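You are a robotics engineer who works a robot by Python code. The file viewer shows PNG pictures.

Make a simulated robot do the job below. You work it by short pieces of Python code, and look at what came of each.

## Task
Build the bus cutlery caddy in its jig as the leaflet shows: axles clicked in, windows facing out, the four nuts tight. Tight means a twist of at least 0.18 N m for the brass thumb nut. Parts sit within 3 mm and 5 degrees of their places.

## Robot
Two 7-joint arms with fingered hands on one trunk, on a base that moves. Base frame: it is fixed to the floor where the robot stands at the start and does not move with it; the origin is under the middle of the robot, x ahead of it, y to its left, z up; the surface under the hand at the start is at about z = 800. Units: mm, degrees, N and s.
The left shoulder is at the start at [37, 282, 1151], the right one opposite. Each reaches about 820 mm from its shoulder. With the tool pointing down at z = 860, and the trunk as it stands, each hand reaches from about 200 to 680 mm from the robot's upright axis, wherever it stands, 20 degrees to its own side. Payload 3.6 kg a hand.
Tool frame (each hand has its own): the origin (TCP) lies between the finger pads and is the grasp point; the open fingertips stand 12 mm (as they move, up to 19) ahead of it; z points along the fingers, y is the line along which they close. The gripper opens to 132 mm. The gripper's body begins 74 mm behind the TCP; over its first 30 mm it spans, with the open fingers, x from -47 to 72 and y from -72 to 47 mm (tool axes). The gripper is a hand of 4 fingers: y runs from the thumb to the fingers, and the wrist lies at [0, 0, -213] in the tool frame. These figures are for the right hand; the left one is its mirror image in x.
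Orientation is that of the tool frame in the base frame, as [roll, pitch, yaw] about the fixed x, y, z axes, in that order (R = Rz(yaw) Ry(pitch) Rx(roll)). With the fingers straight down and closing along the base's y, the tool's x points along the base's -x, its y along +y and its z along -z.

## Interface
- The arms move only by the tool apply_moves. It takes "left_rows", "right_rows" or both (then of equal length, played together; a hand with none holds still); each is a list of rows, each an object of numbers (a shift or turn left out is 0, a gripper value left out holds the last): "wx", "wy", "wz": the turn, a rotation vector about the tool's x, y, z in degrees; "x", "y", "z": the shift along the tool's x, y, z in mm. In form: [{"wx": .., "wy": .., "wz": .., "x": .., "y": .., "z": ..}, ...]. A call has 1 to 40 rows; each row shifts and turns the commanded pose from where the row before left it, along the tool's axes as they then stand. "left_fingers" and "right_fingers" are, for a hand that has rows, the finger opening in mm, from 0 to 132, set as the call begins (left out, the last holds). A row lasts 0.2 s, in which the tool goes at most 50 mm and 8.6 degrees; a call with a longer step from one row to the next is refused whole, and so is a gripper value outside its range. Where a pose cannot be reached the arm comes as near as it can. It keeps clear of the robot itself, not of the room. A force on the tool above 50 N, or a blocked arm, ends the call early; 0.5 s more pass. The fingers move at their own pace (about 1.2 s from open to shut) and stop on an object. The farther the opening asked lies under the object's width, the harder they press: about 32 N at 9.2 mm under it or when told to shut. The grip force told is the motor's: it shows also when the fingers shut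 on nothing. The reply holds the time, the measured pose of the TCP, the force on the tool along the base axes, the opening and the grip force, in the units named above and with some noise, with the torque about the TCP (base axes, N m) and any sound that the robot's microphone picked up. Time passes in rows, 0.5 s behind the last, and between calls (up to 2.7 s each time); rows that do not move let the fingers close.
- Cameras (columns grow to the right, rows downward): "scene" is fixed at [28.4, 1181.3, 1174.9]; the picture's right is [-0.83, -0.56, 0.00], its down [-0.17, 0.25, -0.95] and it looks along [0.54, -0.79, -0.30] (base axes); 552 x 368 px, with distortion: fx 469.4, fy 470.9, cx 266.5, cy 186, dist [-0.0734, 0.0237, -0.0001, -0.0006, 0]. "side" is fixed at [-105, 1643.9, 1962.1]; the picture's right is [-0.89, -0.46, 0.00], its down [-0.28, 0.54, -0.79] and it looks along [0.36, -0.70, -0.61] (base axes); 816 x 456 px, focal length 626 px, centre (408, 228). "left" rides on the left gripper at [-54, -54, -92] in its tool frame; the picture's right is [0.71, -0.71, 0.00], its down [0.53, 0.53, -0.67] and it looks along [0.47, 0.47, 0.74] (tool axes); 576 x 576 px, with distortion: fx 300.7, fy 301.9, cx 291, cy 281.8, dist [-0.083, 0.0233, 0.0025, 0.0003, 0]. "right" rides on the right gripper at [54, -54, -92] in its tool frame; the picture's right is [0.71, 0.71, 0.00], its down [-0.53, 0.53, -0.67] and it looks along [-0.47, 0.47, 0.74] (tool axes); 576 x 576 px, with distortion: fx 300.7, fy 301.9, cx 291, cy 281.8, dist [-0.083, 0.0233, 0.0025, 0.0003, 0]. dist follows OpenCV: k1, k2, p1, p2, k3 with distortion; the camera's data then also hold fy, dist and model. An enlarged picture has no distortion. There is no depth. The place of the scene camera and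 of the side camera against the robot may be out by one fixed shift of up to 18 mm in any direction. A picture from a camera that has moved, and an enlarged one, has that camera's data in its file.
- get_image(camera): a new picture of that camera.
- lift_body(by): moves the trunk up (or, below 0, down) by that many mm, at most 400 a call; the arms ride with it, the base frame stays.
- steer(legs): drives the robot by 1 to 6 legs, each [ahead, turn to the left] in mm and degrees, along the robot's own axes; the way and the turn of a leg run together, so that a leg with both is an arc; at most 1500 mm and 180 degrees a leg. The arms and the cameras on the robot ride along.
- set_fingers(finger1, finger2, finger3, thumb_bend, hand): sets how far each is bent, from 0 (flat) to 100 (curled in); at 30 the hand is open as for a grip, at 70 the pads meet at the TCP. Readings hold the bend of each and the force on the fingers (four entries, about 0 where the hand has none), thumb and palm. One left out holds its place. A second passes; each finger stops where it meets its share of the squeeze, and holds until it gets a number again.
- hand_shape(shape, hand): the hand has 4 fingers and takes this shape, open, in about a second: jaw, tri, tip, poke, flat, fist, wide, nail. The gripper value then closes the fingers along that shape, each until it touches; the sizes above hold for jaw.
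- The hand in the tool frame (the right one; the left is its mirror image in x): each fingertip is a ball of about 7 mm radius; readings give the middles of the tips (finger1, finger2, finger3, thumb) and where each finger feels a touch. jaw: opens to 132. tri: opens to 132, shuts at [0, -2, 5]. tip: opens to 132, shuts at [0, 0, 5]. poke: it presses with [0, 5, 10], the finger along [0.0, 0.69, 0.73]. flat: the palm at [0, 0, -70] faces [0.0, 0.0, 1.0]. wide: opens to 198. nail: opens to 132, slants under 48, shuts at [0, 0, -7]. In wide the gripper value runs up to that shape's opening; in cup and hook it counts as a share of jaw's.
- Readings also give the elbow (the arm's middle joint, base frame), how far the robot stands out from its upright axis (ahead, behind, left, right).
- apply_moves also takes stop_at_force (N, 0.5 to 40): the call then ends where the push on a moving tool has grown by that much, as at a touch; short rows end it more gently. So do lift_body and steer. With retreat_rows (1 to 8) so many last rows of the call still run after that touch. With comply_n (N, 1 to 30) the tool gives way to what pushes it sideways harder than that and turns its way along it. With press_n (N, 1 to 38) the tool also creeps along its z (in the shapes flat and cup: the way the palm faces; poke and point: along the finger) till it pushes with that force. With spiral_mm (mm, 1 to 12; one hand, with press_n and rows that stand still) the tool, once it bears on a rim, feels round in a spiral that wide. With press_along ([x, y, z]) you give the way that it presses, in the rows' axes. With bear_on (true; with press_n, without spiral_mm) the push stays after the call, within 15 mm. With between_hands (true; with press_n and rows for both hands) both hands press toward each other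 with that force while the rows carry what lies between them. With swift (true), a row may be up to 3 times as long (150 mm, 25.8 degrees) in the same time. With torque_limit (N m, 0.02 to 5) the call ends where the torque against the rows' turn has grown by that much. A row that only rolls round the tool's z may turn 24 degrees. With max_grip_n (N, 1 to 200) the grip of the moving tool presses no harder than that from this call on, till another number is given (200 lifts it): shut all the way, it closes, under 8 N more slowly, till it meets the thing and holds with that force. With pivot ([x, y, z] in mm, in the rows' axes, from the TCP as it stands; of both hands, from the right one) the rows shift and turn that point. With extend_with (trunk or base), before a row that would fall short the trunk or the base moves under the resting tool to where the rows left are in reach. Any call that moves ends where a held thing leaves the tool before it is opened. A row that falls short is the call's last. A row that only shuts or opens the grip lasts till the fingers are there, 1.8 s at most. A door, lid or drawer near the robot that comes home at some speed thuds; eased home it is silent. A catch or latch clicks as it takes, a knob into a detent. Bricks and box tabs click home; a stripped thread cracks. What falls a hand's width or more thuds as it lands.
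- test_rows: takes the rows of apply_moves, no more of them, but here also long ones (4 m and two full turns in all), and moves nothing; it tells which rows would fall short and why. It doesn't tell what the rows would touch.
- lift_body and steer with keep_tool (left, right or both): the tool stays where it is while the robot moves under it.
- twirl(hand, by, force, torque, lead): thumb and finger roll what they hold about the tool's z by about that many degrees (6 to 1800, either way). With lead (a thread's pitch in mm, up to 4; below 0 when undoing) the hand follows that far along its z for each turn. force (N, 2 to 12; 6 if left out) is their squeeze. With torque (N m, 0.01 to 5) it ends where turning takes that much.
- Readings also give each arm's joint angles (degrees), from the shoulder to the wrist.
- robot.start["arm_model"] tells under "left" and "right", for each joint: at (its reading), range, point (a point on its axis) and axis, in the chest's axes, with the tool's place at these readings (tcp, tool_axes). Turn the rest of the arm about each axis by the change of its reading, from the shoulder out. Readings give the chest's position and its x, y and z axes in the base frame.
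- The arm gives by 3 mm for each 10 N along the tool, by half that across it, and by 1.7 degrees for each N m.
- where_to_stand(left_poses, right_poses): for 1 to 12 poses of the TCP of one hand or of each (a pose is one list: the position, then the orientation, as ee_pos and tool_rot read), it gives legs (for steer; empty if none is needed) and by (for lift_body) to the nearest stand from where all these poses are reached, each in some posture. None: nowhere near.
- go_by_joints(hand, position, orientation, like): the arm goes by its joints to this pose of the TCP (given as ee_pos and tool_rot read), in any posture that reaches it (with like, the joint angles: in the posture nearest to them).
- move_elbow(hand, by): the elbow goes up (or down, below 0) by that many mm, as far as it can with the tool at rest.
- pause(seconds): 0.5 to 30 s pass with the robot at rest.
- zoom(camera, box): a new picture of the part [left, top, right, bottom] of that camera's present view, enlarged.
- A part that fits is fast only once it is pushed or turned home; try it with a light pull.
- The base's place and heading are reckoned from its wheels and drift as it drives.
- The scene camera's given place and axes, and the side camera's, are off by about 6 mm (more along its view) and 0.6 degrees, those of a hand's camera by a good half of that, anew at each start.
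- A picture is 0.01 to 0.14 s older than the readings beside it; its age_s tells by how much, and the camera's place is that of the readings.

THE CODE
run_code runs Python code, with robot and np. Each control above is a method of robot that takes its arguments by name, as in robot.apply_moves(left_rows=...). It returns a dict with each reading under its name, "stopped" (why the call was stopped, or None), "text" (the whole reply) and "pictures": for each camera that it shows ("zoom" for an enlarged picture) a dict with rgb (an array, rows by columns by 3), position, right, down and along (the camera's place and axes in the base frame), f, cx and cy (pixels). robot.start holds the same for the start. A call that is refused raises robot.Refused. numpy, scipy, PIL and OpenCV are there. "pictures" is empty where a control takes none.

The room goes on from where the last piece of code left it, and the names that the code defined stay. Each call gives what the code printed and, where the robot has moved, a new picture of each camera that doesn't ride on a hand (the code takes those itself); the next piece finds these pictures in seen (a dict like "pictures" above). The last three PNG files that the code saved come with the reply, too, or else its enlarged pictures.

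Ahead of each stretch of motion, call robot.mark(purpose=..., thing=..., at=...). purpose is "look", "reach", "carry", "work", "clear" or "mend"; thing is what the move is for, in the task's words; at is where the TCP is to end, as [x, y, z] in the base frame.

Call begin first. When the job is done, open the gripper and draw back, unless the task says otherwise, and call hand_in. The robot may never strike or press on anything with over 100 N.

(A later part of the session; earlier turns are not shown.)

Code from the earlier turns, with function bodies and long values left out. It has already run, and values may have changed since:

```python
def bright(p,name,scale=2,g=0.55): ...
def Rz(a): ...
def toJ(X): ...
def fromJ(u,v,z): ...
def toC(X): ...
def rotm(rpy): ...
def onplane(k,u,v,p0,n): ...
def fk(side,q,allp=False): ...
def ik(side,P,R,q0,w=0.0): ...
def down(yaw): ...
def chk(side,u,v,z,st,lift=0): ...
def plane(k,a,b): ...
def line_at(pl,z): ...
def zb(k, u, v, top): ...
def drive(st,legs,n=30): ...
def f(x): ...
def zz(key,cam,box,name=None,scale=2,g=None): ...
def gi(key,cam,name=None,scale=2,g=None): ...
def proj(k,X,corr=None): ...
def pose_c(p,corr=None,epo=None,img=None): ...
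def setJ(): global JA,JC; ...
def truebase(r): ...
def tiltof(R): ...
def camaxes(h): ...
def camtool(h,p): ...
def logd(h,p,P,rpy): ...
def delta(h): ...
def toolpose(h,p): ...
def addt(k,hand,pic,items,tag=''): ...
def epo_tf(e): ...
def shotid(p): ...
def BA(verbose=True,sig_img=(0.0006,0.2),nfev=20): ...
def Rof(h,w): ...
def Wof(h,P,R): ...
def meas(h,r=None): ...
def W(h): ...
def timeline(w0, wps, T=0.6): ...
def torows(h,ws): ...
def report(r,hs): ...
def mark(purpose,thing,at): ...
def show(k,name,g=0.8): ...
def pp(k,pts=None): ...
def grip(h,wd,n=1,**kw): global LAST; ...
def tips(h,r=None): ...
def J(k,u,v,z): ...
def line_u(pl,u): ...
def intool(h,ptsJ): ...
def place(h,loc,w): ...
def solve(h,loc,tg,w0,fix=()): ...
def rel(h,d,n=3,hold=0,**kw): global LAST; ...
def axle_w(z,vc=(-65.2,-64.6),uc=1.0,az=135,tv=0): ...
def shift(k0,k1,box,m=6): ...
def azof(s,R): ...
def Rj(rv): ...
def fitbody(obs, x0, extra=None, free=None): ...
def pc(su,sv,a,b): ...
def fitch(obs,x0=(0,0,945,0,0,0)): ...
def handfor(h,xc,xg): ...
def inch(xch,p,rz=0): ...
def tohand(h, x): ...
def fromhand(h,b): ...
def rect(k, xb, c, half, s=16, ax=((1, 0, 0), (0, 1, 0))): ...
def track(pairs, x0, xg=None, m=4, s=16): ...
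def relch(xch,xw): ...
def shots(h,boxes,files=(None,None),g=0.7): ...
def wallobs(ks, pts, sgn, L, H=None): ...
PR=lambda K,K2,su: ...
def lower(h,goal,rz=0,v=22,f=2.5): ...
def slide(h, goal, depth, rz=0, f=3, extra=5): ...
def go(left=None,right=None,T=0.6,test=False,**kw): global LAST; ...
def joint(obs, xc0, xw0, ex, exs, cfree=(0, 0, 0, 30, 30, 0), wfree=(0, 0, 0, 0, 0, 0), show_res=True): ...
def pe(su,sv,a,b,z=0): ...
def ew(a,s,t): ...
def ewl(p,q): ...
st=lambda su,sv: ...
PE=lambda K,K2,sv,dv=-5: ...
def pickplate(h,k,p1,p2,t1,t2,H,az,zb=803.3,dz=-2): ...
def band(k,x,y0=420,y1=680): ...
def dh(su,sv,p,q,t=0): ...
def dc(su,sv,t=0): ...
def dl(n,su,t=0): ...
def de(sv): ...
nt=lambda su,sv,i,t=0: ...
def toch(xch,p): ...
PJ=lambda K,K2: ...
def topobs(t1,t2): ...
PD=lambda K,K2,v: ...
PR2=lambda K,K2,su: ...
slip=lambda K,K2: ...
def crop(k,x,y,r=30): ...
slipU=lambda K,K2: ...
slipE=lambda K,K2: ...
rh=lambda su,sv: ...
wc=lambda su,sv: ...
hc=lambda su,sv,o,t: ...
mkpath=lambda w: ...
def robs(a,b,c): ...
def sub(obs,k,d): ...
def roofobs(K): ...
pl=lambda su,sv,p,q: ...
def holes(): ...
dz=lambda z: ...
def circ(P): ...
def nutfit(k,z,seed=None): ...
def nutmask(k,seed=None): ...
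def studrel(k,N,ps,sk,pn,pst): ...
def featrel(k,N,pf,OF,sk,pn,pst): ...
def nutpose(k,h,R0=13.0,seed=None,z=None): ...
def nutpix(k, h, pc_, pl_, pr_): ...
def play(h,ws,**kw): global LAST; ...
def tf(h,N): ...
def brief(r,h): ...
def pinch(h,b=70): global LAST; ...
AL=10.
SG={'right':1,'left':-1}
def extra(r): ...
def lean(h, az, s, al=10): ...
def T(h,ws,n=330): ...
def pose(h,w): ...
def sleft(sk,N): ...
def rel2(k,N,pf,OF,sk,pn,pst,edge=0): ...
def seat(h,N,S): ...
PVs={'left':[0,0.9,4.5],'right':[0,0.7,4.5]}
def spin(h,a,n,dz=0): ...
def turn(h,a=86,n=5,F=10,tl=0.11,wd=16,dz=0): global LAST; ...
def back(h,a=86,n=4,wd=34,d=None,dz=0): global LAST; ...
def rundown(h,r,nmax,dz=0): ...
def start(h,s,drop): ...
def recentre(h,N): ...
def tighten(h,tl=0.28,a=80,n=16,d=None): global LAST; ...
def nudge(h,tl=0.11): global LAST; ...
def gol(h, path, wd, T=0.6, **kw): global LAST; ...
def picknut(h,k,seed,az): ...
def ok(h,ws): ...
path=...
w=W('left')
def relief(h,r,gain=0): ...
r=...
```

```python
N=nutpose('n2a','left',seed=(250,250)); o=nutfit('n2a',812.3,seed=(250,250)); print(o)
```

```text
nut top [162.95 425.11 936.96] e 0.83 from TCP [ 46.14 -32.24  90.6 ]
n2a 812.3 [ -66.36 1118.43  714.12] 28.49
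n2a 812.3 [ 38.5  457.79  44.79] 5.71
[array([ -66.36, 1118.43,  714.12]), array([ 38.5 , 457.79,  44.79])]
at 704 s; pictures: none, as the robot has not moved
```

```python
zz('n2a','left',[200,150,376,326])
N=nutpose('n2a','left',seed=(500,500)); o=nutfit('n2a',812.3,seed=(500,500)); print(o)
```

```text
nut top [115.41 460.12 812.07] e 0.08 from TCP [ -1.4    2.78 -34.29]
n2a 812.3 [115.51 460.02  12.98] 0.08
n2a 812.3 [115.42 460.07   3.36] 0.03
[array([115.51, 460.02,  12.98]), array([115.42, 460.07,   3.36])]
at 704 s; pictures: 1130_zoom.png
```

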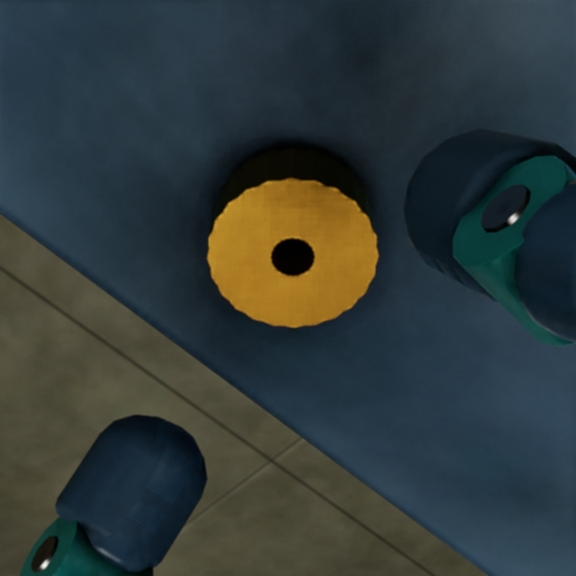

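```python
path=[((115.5,460,850,-45,0,0),120),((95,340,965,-30,0,0),220),((65,215,1004,-14,0,0),200),((41,105,999,-6,0,0),100)]
assert ok('left',[p[0] for p in path])
mark('reach','brass thumb nut',(115.5,460,814))
r=picknut('left','n2a',(500,500),-45)
r=grip('left',0,n=1,max_grip_n=10)
if 20<r['left_grip_width']<28:
    mark('carry','brass thumb nut to the far front stud',(41,105,999))
    r=go(left=path); tips('left',r)
    zz('n2b','left',[200,160,376,336],'n2b.png')
    zz('n2s','scene',[280,120,400,200],'n2s.png')
```

```text
nut top [115.41 460.12 812.07] e 0.08 from TCP [ -1.4    2.78 -34.29]
n2a 812.3 [115.51 460.02  12.98] 0.08
n2a 812.3 [115.42 460.07   3.36] 0.03
t 705.4 stopped None
left W[115.62 459.85 814.65 -44.83  -0.03  -0.08] err[ 0.16 -0.22  0.46  0.17 -0.03 -0.08] F[ 0.3   0.02 -0.1 ] M[-0.03 -0.    0.  ] w 42.1 g 0.1 q[  60   38 -104   55  -83   44  -72]
left joints allow a turn about the tool's z of: [100.0, -250.0]
t 707.1 stopped None
left W[115.54 459.96 814.53 -44.82  -0.04  -0.09] err[ 0.08 -0.12  0.34  0.18 -0.04 -0.09] F[ 0.11 -0.19 -1.  ] M[0.03 0.   0.  ] w 22.5 g 10.1 q[  60   38 -104   55  -84   44  -72]
left joints allow a turn about the tool's z of: [100.0, -250.0]
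tips [[-87.4, 0.7, -1.7], [-0.2, 17.3, 5.3], [88.9, 0.4, -3.9], [1.0, -15.3, 3.8]] forces [0.0, 8.0, 0.0, 0.1, 8.0, 0.1] bend [15.0, 64.0, 13.0, 64.0] {'left_touch': [None, [-0.6, 13.0, 3.7], None, [0.6, -10.9, 4.1]]}
t 711.1 stopped None
left W[ 41.98 104.66 998.42  -5.78   0.19   0.24] err[ 0.98 -0.34 -0.58  0.22  0.19  0.24] F[-0.22 -1.22 -2.2 ] M[ 0.   -0.03  0.01] w 22.5 g 10.1 q[  90   18 -101   99  -95   62   37]
left joints allow a turn about the tool's z of: [200.0, -160.0]
tips [[-75.8, 0.4, 4.3], [-0.2, 17.3, 5.3], [74.7, -0.3, 3.6], [1.0, -15.3, 3.8]] forces [0.0, 7.9, 0.1, 0.0, 7.9, 0.0] bend [27.0, 64.0, 28.0, 64.0] {'left_touch': [None, [-0.2, 13.8, 4.6], None, [-0.2, -11.5, 4.2]]}
at 711 s; pictures: scene, side, n2b.png, n2s.png
```

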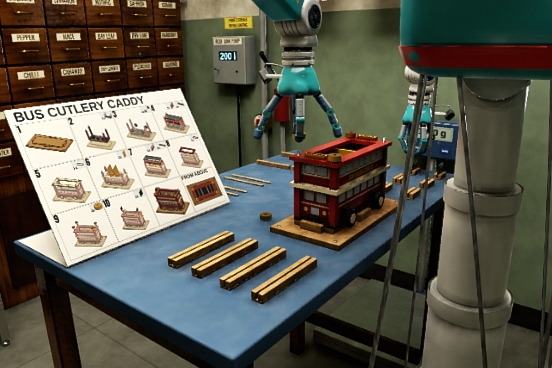

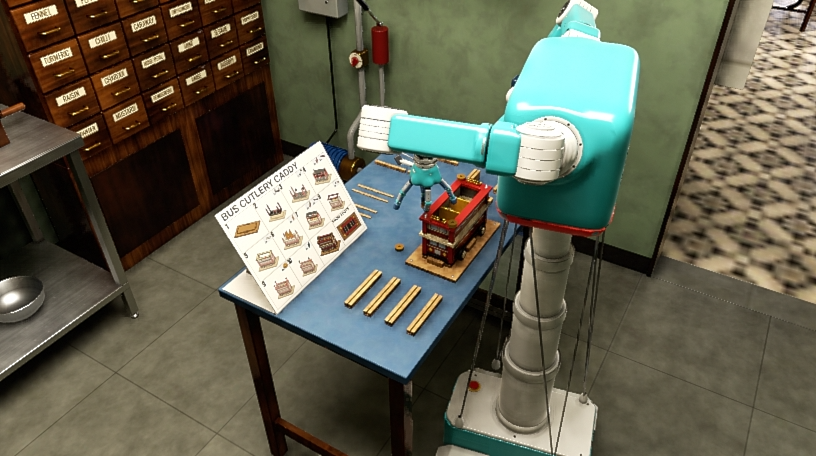

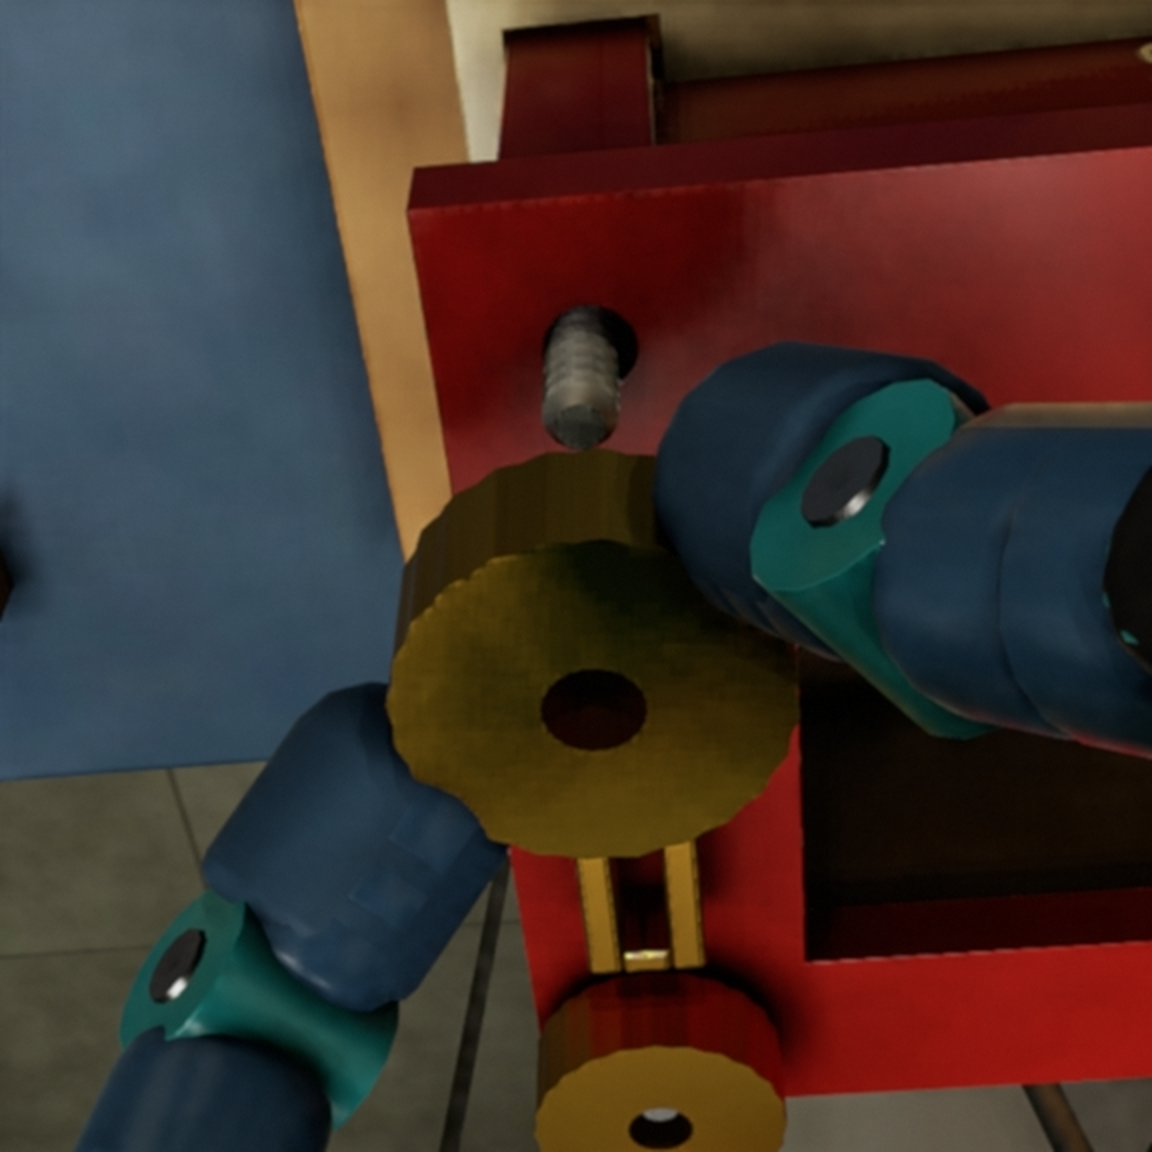

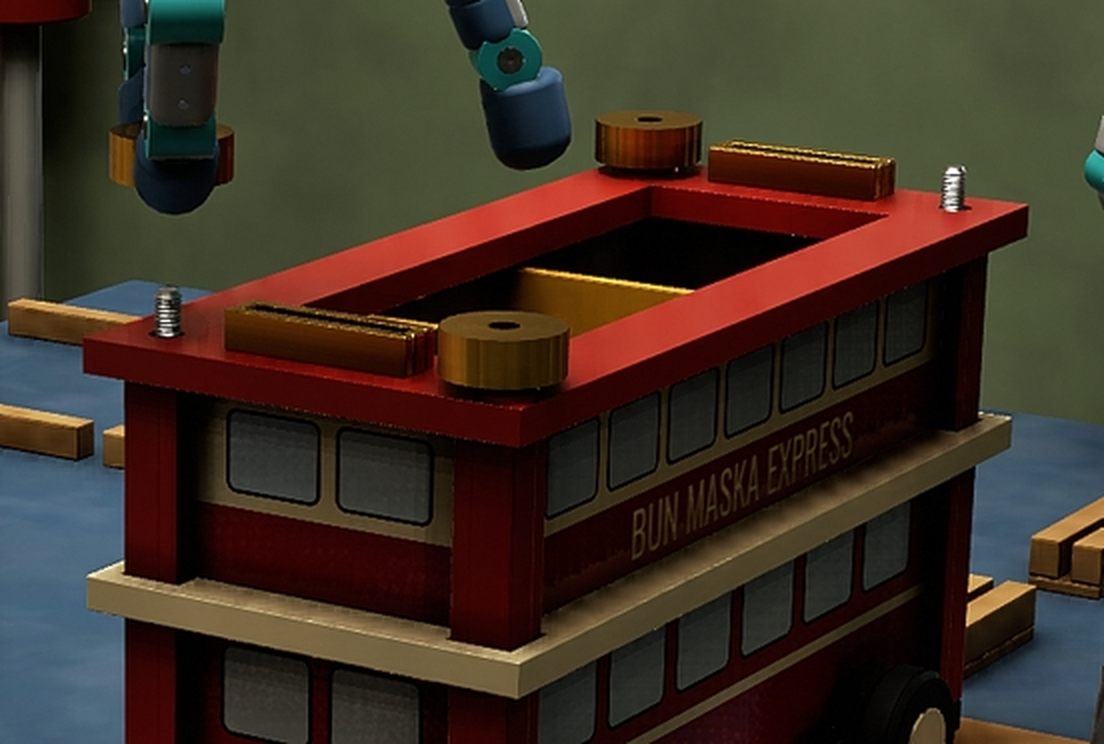

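```python
zz('n2s','scene',[283,130,313,160],'n2s.png',g=0.8)
zz('n2f','left',[255,195,315,255],'n2f.png')
```

```text
at 711 s; pictures: n2s.png, n2f.png
```

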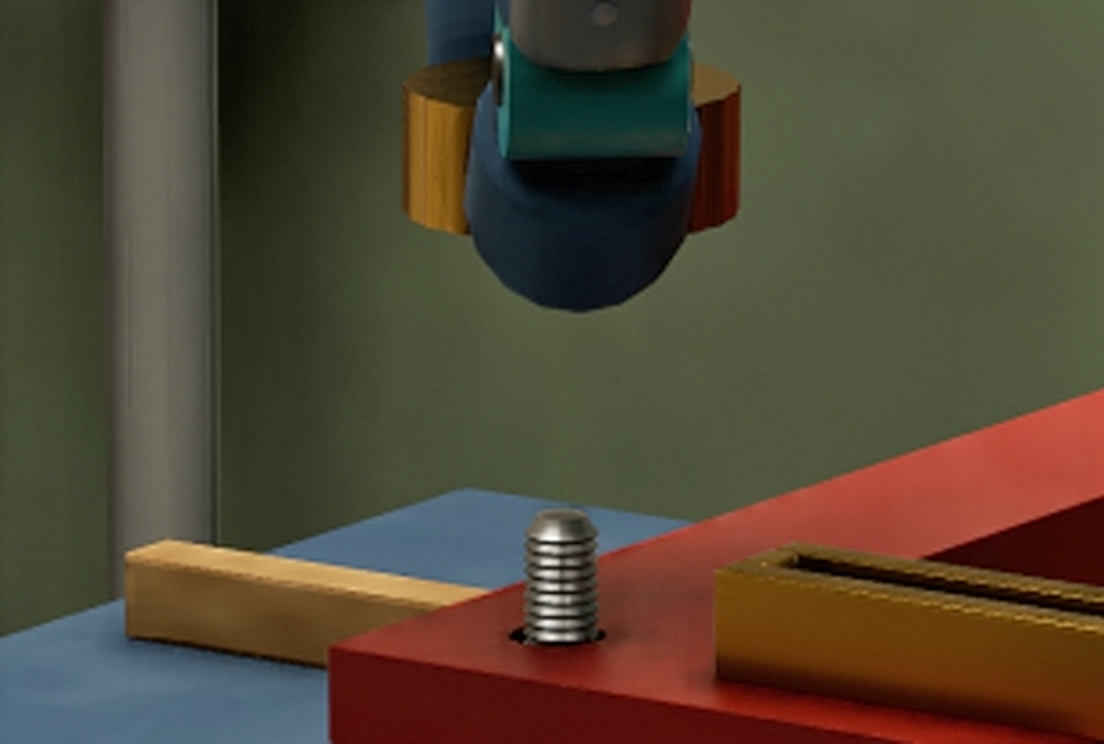

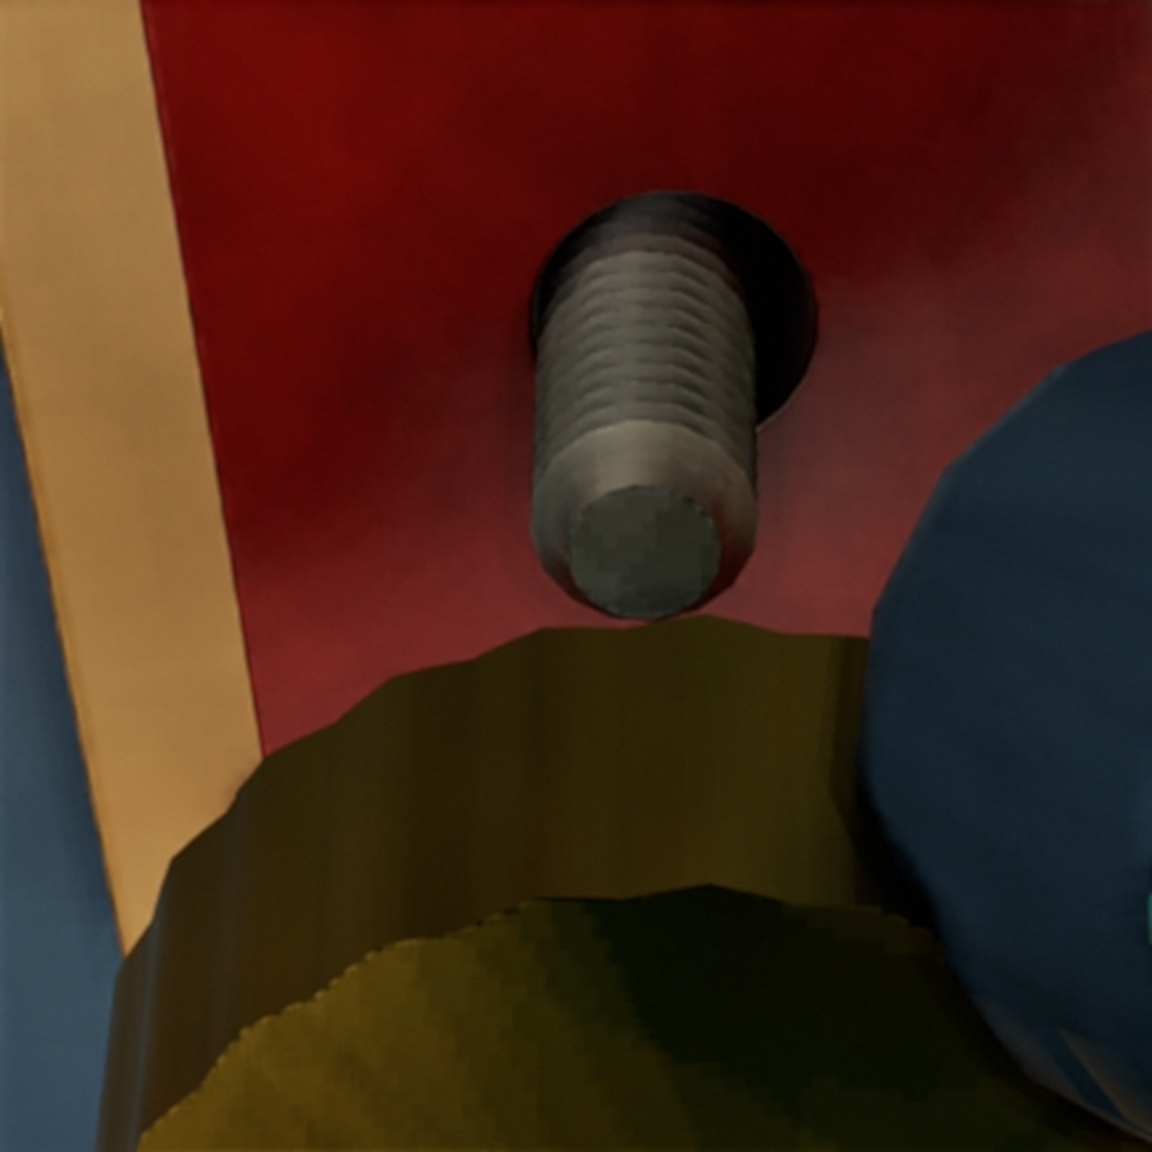

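```python
N=nutpix('n2b','left',(594,709),(387,705),(799,712))
N2_=J('n2b',594,709,W('left')[2]-2.2); print(N2_)
S=rel2('n2f',N,np.array([645,552.]),np.zeros(3),'n2s',np.array([572,88.]),np.array([562,514.]),edge=0)
S_=rel2('n2f',N2_,np.array([645,552.]),np.zeros(3),'n2s',np.array([572,88.]),np.array([562,514.]),edge=0)
print('holder end',J('n2b',646,960,S[2]-1.88),'other nut',J('n2b',660,1130,S[2]+2.7),'corner',J('n2b',408,210,S[2]-10.43))
```

```text
nut top [ 39.81 105.2  997.11] from TCP [-2.17  0.54 -1.31]
[ 39.09 105.27 996.22]
stud [ 40.32 106.1  963.24] nut-stud [-0.51 -0.9  33.86] res [ 0.1  0.1 -0.5  0.2  0.5 -0.2  0.1 -0.   0.1]
stud [ 39.76 106.16 962.31] nut-stud [-0.67 -0.89 33.91] res [ 0.1  0.1 -0.7  0.3  0.8 -0.2  0.4  0.   0.6]
holder end [-21.31 106.15 961.36] other nut [-42.21 106.51 965.94] corner [ 54.31 117.97 952.81]
at 711 s; pictures: none, as the robot has not moved
```

```python
OFh=J('n2b',646,960,S[2]-1.88)-S; OFc=J('n2b',408,210,S[2]-10.43)-S; OFw=J('n2b',806,961,S[2]-10.43)-S
NH=tohand('left',np.r_[N,0,0,0])
w=W('left'); d=S-N
r=go(left=[((w[0]+d[0],w[1]+d[1],w[2]+d[2]+14.7,*w[3:]),25)],T=0.4,stop_at_force=3)
zz('n2c','left',[200,160,376,336],'n2c.png'); zz('n2t','scene',[283,133,313,163],'n2t.png',g=0.8)
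```

```text
t 712.6 stopped None
left W[ 44.63 106.45 980.34  -5.83   0.21   0.22] err[ 2.14  0.89  1.08 -0.06  0.02 -0.02] F[ 0.28  0.32 -0.9 ] M[-0.01  0.02  0.01] w 22.5 g 10.1 q[  88   17 -103   97  -96   60   36]
left joints allow a turn about the tool's z of: [200.0, -140.0]
at 713 s; pictures: scene, side, n2c.png, n2t.png
```

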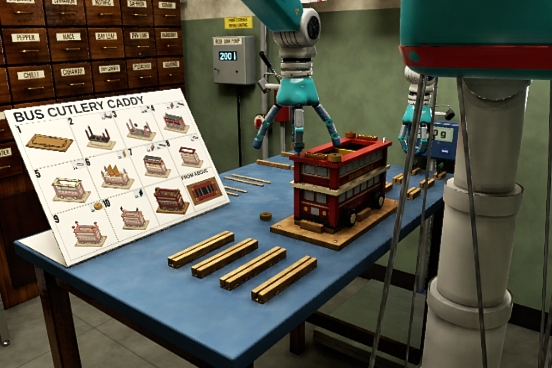

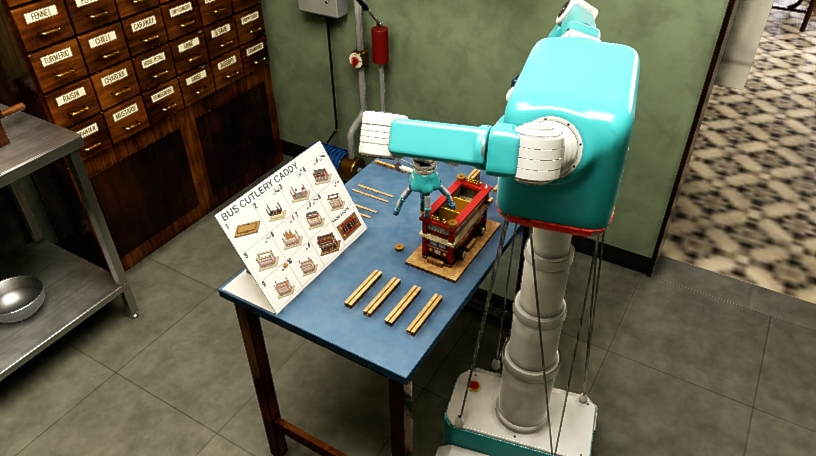

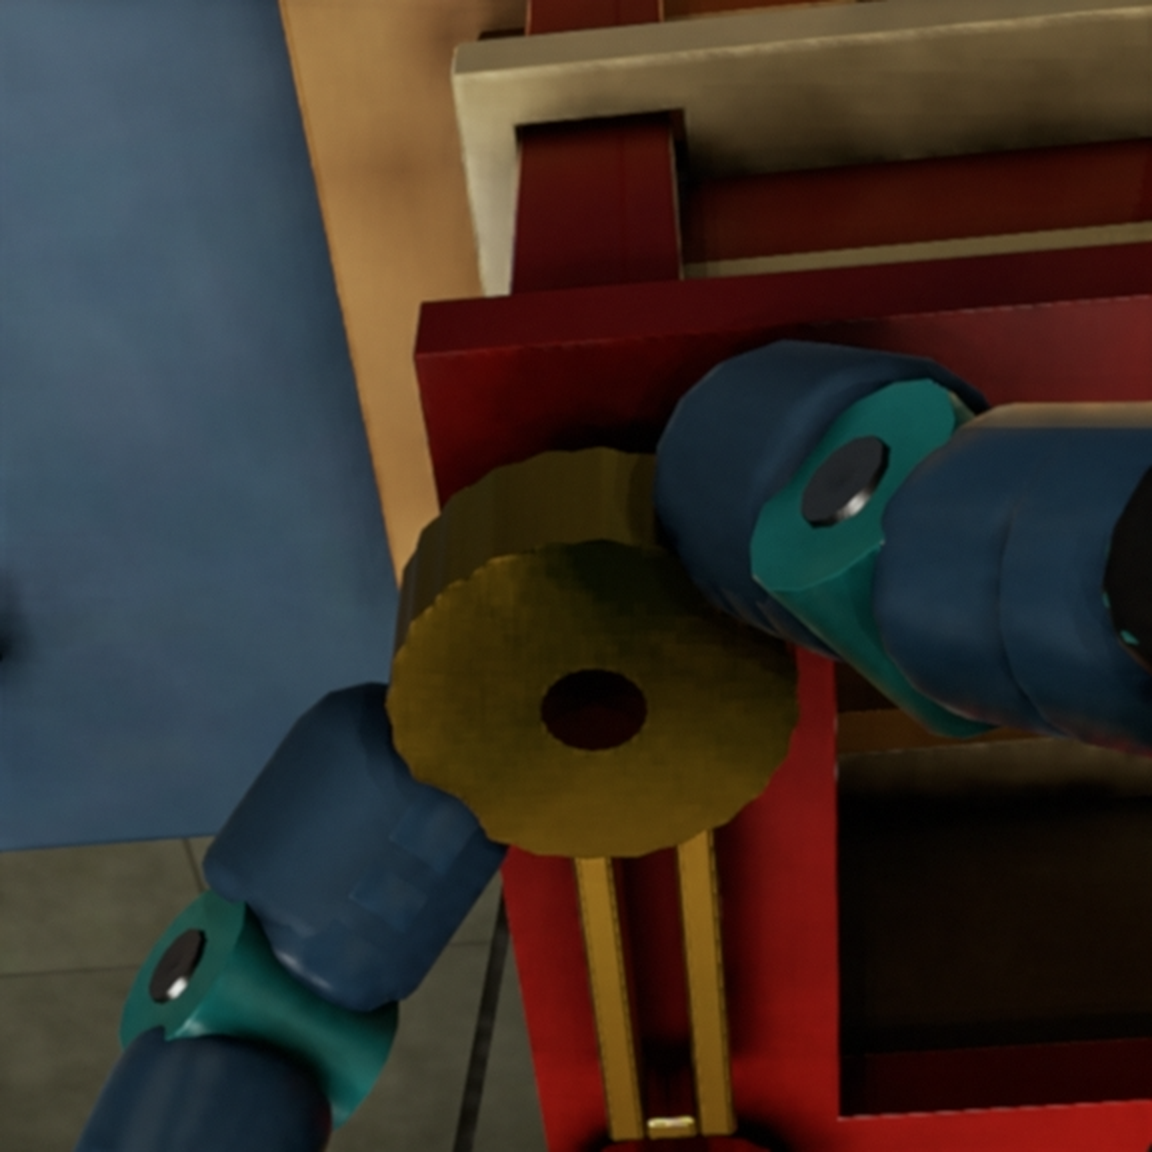

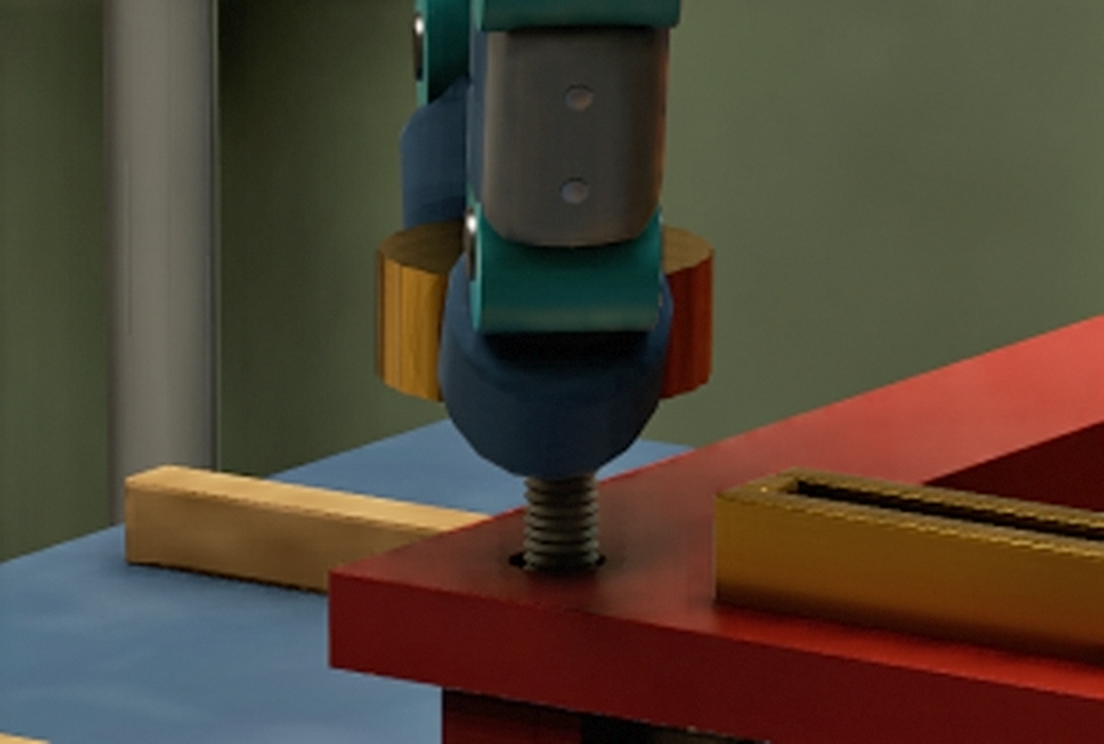

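```python
N=nutpix('n2c','left',(594,709),(387,705),(799,712))
Ss=[rel2('n2c',N,np.array(p,float),OF_,'n2t',np.array([545.5,252.]),np.array([562,439.]),edge=0) for p,OF_ in (((671,1127),OFh),((416,355),OFc),((839,1116),OFw))]
```

```text
nut top [ 42.48 106.98 979.03] from TCP [-2.15  0.54 -1.31]
stud [ 40.97 106.3  964.4 ] nut-stud [ 1.52  0.68 14.63] res [-0.4 -0.5  0.7 -0.6 -0.7  0.5 -0.4 -0.1 -0.3]
stud [ 41.   106.32 964.22] nut-stud [ 1.49  0.67 14.82] res [-0.2 -0.3  0.6 -0.2 -0.6  0.2 -0.3 -0.1 -0.3]
stud [ 41.01 106.42 964.34] nut-stud [ 1.47  0.56 14.69] res [-0.3 -0.4  0.4 -0.4 -0.5  0.4 -0.4 -0.1 -0.3]
at 713 s; pictures: none, as the robot has not moved
```

```python
S=np.mean(Ss,0)
r=seat('left',N,S)
zz('n2d','left',[200,160,376,336],'n2d.png'); zz('n2t','scene',[283,133,313,163],'n2t.png',g=0.8)
```

```text
t 715.7 stopped stopped in row 13 (left hand): the force on the tool changed by as much as was asked; the commanded pose now lies on the row's line, as far along as the tool got
left W[ 42.23 105.69 971.19  -5.81   0.17   0.2 ] err[-0.91 -0.12  2.06  0.02 -0.04 -0.02] F[0.15 0.81 0.  ] M[-0.05 -0.01  0.01] w 22.1 g 10.0 q[  87   16 -103   96  -97   60   36]
left joints allow a turn about the tool's z of: [210.0, -140.0]
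stopped in row 13 (left hand): the force on the tool changed by as much as was asked; the commanded pose now lies on the row's line, as far along as the tool got
tips [[-75.8, 0.4, 4.3], [-0.2, 17.3, 5.3], [74.7, -0.3, 3.6], [0.5, -15.7, 4.9]] forces [0.0, 8.5, 0.1, 0.0, 8.6, 0.0] bend [27.0, 64.0, 28.0, 64.0] {'left_touch': [None, [0.2, 12.8, 3.6], None, [0.0, -12.1, 4.8]]}
at 716 s; pictures: scene, side, n2d.png, n2t.png
```

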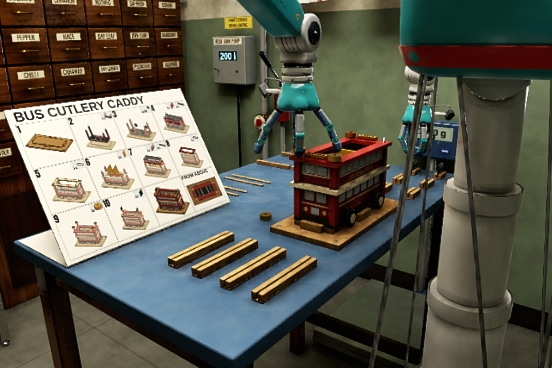

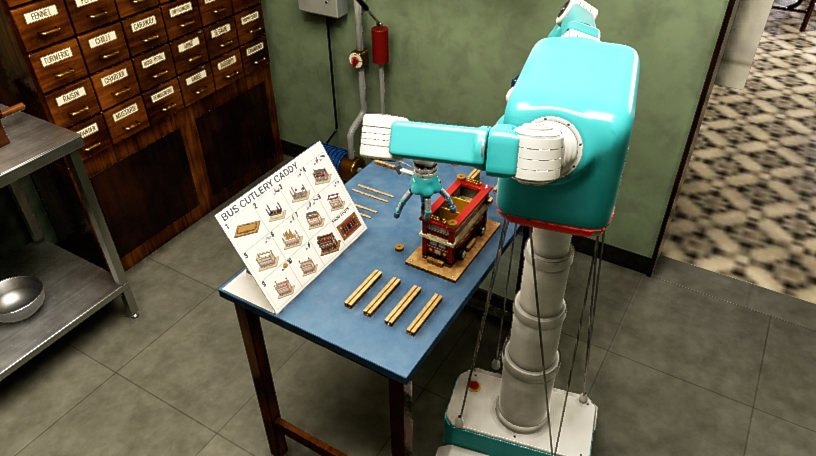

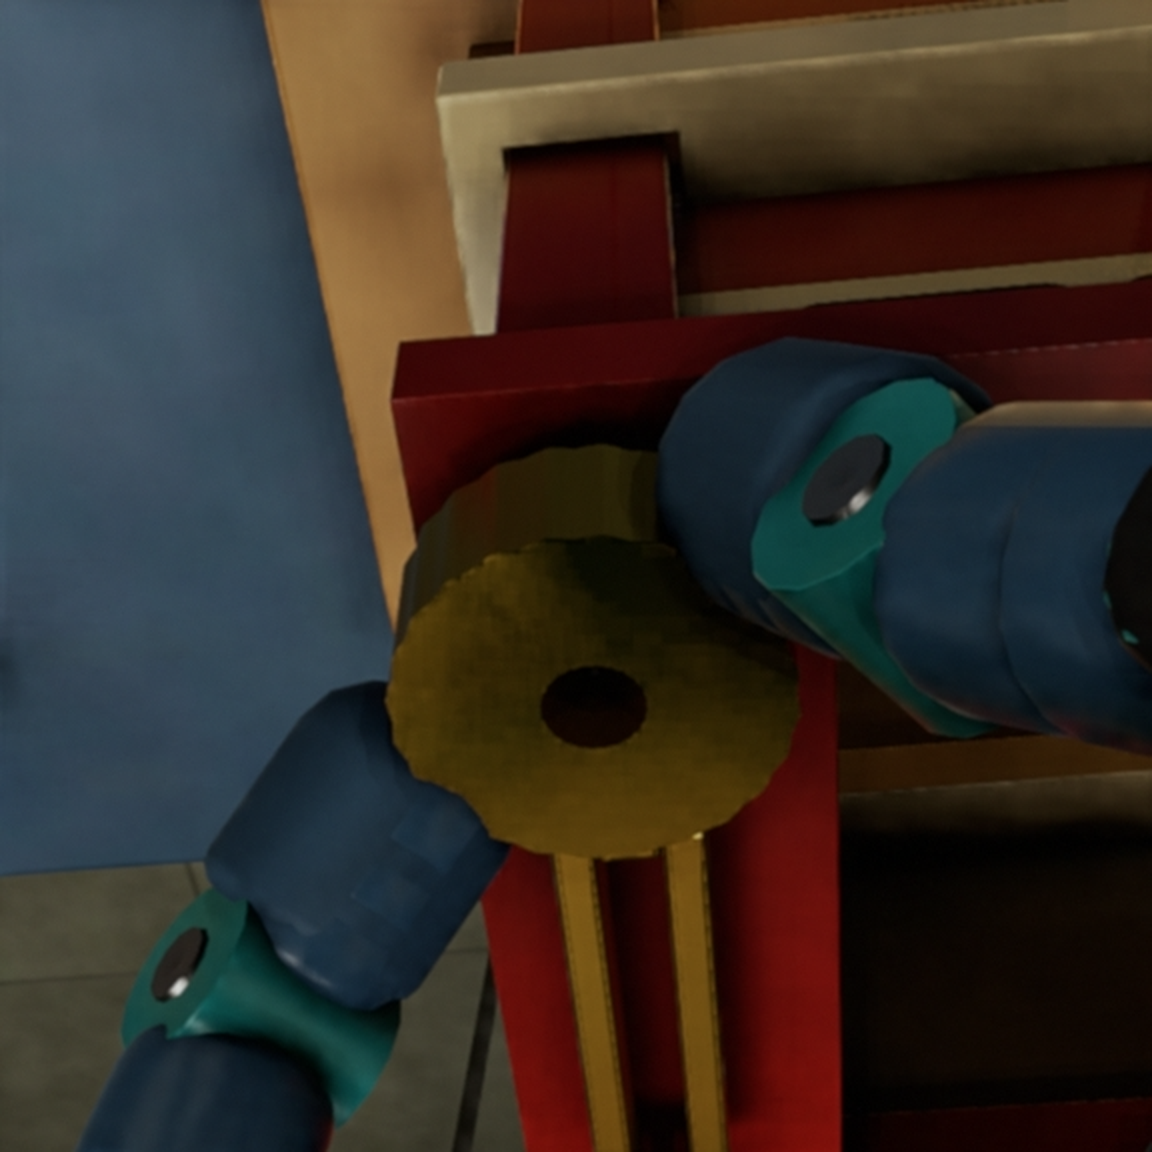

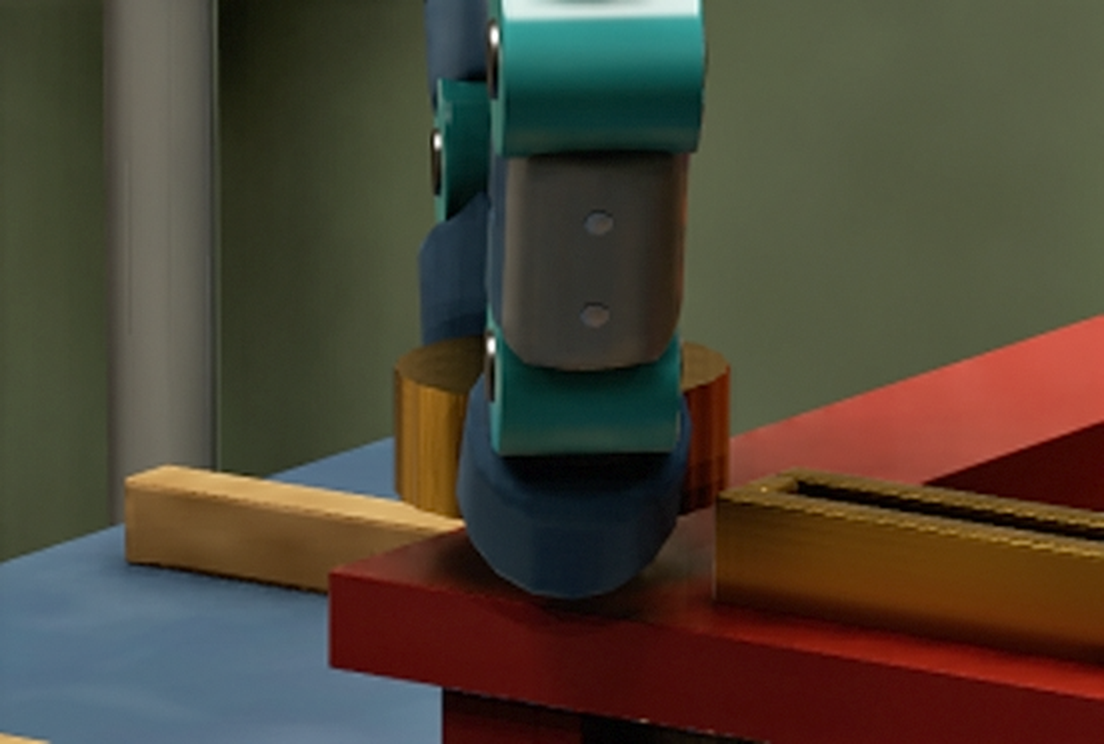

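```python
print(PVs,SG,AL)
N=nutpix('n2d','left',(594,707),(387,703),(801,710)); print(tf('left',N))
print(r['left_fingertips'],r['left_touch'])
```

```text
{'left': [0, 0.9, 4.5], 'right': [0, 0.7, 4.5]} {'right': 1, 'left': -1} 10.0
nut top [ 40.54 106.18 970.25] from TCP [-1.68  0.49 -0.94]
[0.99 1.44 0.94]
[[-75.8, 0.4, 4.3], [-0.2, 17.3, 5.3], [74.7, -0.3, 3.6], [0.5, -15.7, 4.9]] [None, [0.2, 12.8, 3.6], None, [0.0, -12.1, 4.8]]
at 716 s; pictures: none, as the robot has not moved
```

```python
def start2(h,s,drop,dx=0,dy=0):
    SG[h]=s
    r=robot.apply_moves(**{h+'_rows':[{},{'wy':s*5,'z':drop*0.6,'x':dx,'y':dy},{'wy':s*5,'z':drop*0.4}],h+'_fingers':34},pivot=PVs[h]); brief(r,h)
    return turn(h,dz=0.4)
mark('work','screw down the brass thumb nut',(41,106,969))
r=start2('left',+1,1.5,0.8,0.4)
if not extra(r): r=rundown('left',r,2)
meas('left',r); print(W('left'))
zz('n2d','left',[200,160,376,336],'n2d.png'); zz('n2t','scene',[275,125,345,172],'n2t.png',g=0.8)
```

```text
t 717.4 F [ 0.5 -0.1 -0.4] Mz 0.0 w 33.8 g 0.0 spare [-95.   -8.4  96.   -9.1] yaw -144.6 z 969.4 []
t 719.7 F [ 1.2 -0.7  0.5] Mz 0.07 w 21.5 g 9.9 spare [-80.    1.6  74.2   3.7] yaw 129.2 z 968.2 []
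t 722.0 F [-0.2 -0.1 -0.2] Mz -0.01 w 34.9 g 0.1 spare [-92.5  -6.8  96.3  -9.3] yaw -144.3 z 968.7 []
t 724.3 F [2.9 0.5 0. ] Mz 0.03 w 23.1 g 9.7 spare [-81.3   2.2  80.7   3.1] yaw 129.4 z 968.6 []
t 726.6 F [ 0.8 -0.2 -1.3] Mz 0.01 w 34.6 g 0.1 spare [-95.7 -10.2  92.9  -4.7] yaw -144.3 z 969.1 []
t 729.0 F [ 0.9  1.2 -0.1] Mz 0.01 w 23.0 g 9.7 spare [-75.    2.8  79.7   2.3] yaw 129.3 z 967.5 []
[ 40.96 106.02 967.85 -92.04   6.88  -7.47]
at 729 s; pictures: scene, side, n2d.png, n2t.png
```

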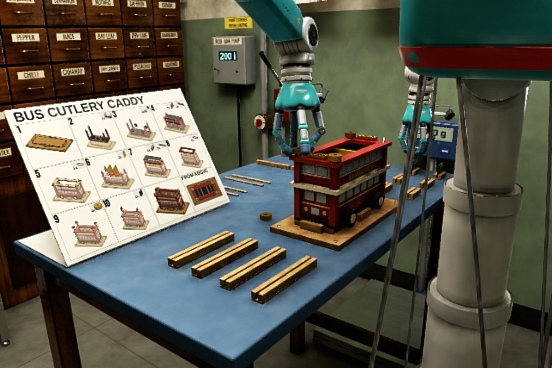

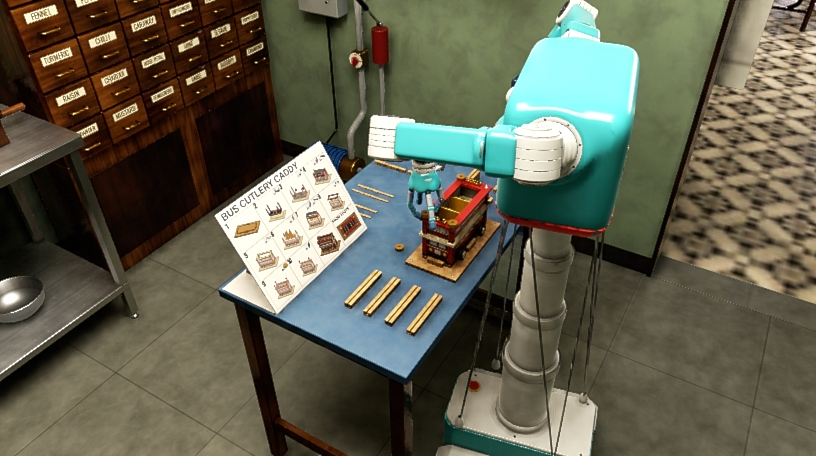

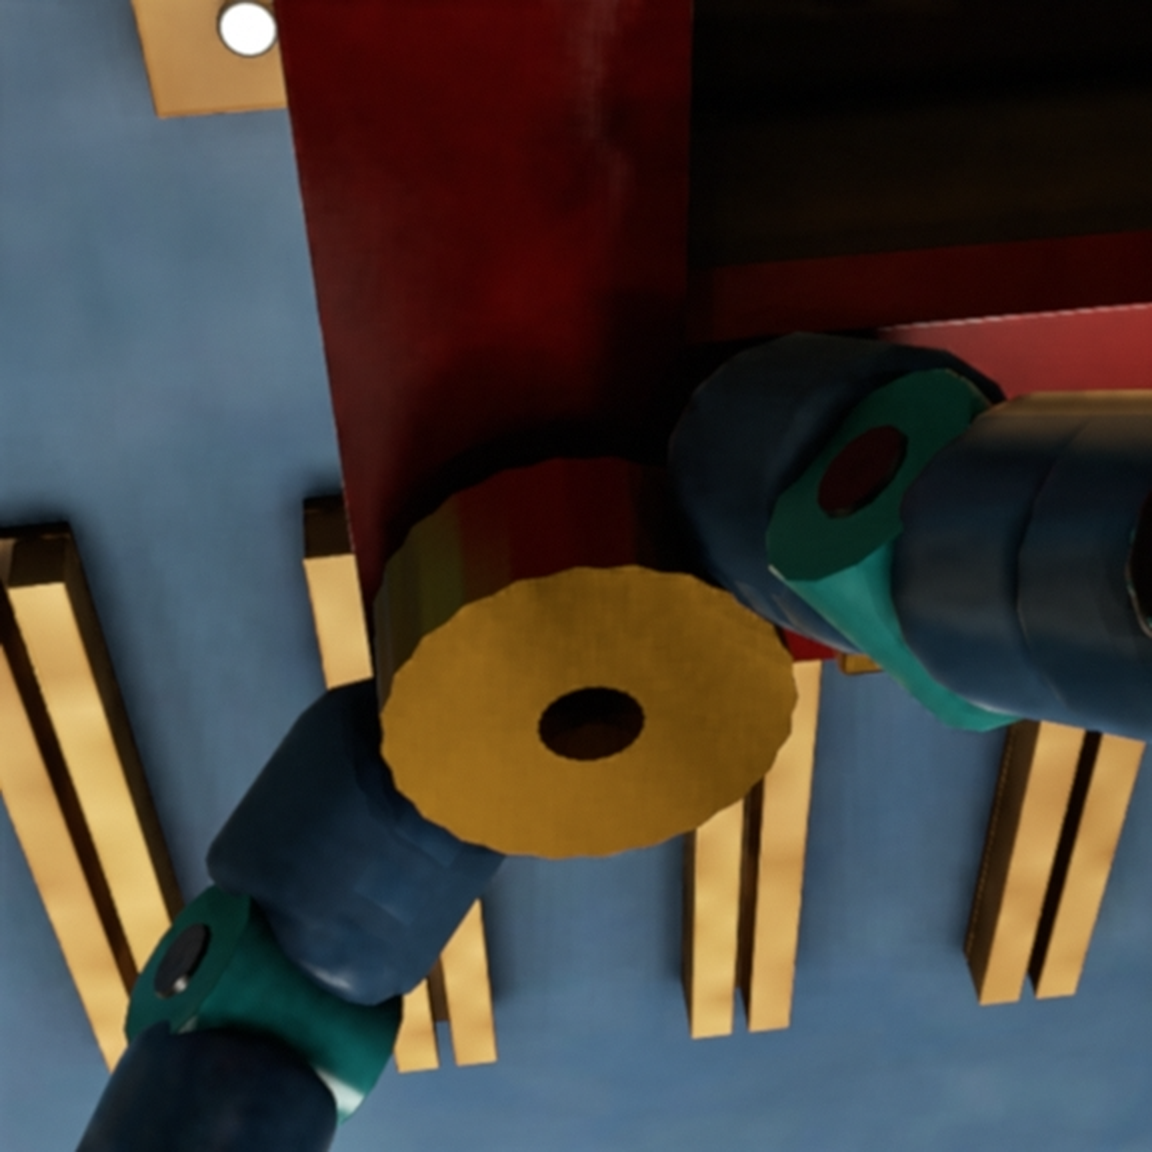

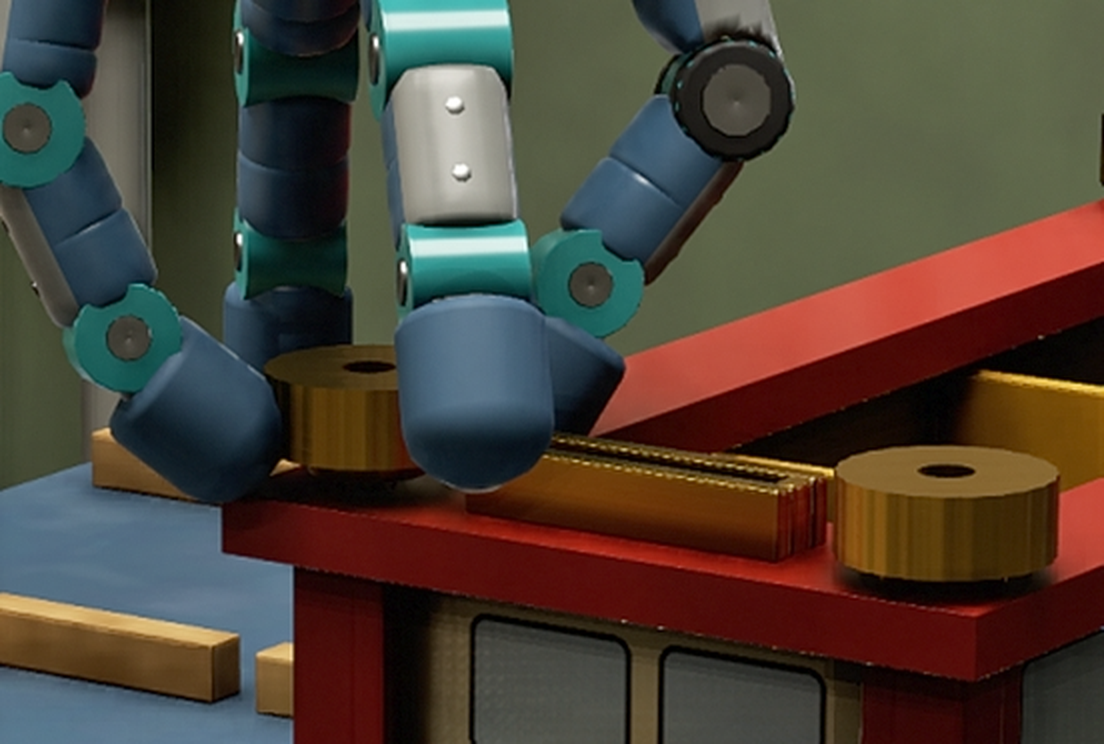

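```python
r=rundown('left',r,7,dz=-0.5)
meas('left',r); print(W('left'))
zz('n2d','left',[200,160,376,336],'n2d.png'); zz('n2t','scene',[275,125,345,172],'n2t.png',g=0.8)
```

```text
t 731.4 F [0.7 0.  0.5] Mz 0.03 w 32.3 g 0.1 spare [-96.8  -9.   96.3  -9.1] yaw -144.4 z 969.4 []
t 733.6 F [1.  1.6 0.8] Mz 0.03 w 22.1 g 10.0 spare [-76.2   4.4  75.4   3.9] yaw 129.4 z 969.8 []
t 735.9 F [ 0.7 -0.1 -0.7] Mz -0.02 w 34.1 g 0.1 spare [-95.5  -7.6  95.7 -10.5] yaw -144.4 z 969.3 []
t 738.2 F [ 1.5  1.1 -0.2] Mz 0.02 w 21.5 g 8.8 spare [-83.    0.7  77.6   3.3] yaw 128.9 z 968.4 []
t 740.4 F [-0.2 -0.2 -0.3] Mz -0.03 w 34.7 g 0.1 spare [-94.8  -8.1  94.1  -6.1] yaw -144.8 z 969.4 []
t 742.8 F [1.7 0.7 0.4] Mz 0.05 w 23.6 g 9.8 spare [-77.8   3.1  83.8   0.8] yaw 129.4 z 969.4 []
t 744.9 F [ 0.1 -0.2  0.2] Mz 0.0 w 34.9 g 0.0 spare [-96.4  -8.6  91.9  -6.1] yaw -144.8 z 968.8 []
t 747.4 F [ 2.1 -1.8  0.4] Mz 0.0 w 20.9 g 10.1 spare [-75.6   3.3  85.5   0.3] yaw 129.0 z 969.3 []
t 749.8 F [ 0.1 -0.9 -0.2] Mz -0.01 w 34.8 g 0.0 spare [-96.4  -9.4  91.2  -5. ] yaw -144.6 z 969.5 []
t 752.1 F [ 1.5 -0.1  0.4] Mz -0.01 w 22.4 g 9.6 spare [-76.4   4.2  76.4   2.7] yaw 129.3 z 969.5 []
t 754.2 F [-0.4  0.2  0.1] Mz 0.01 w 33.6 g 0.1 spare [-96.   -9.1  93.2  -6.7] yaw -144.5 z 969.4 []
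t 756.5 F [ 3.8 -0.2  0.7] Mz 0.02 w 20.8 g 10.3 spare [-75.    3.5  80.4   2.7] yaw 129.0 z 969.3 []
t 758.6 F [ 0.4  0.3 -0.1] Mz -0.02 w 33.3 g 0.0 spare [-94.3  -6.5  95.3  -9.3] yaw -144.4 z 968.8 []
t 760.9 F [ 1.2  0.7 -0.5] Mz -0.02 w 20.4 g 9.8 spare [-82.9   0.6  85.4  -0.9] yaw 129.2 z 968.7 []
[ 40.01 104.23 968.72 -92.1    6.85  -7.46]
at 761 s; pictures: scene, side, n2d.png, n2t.png
```

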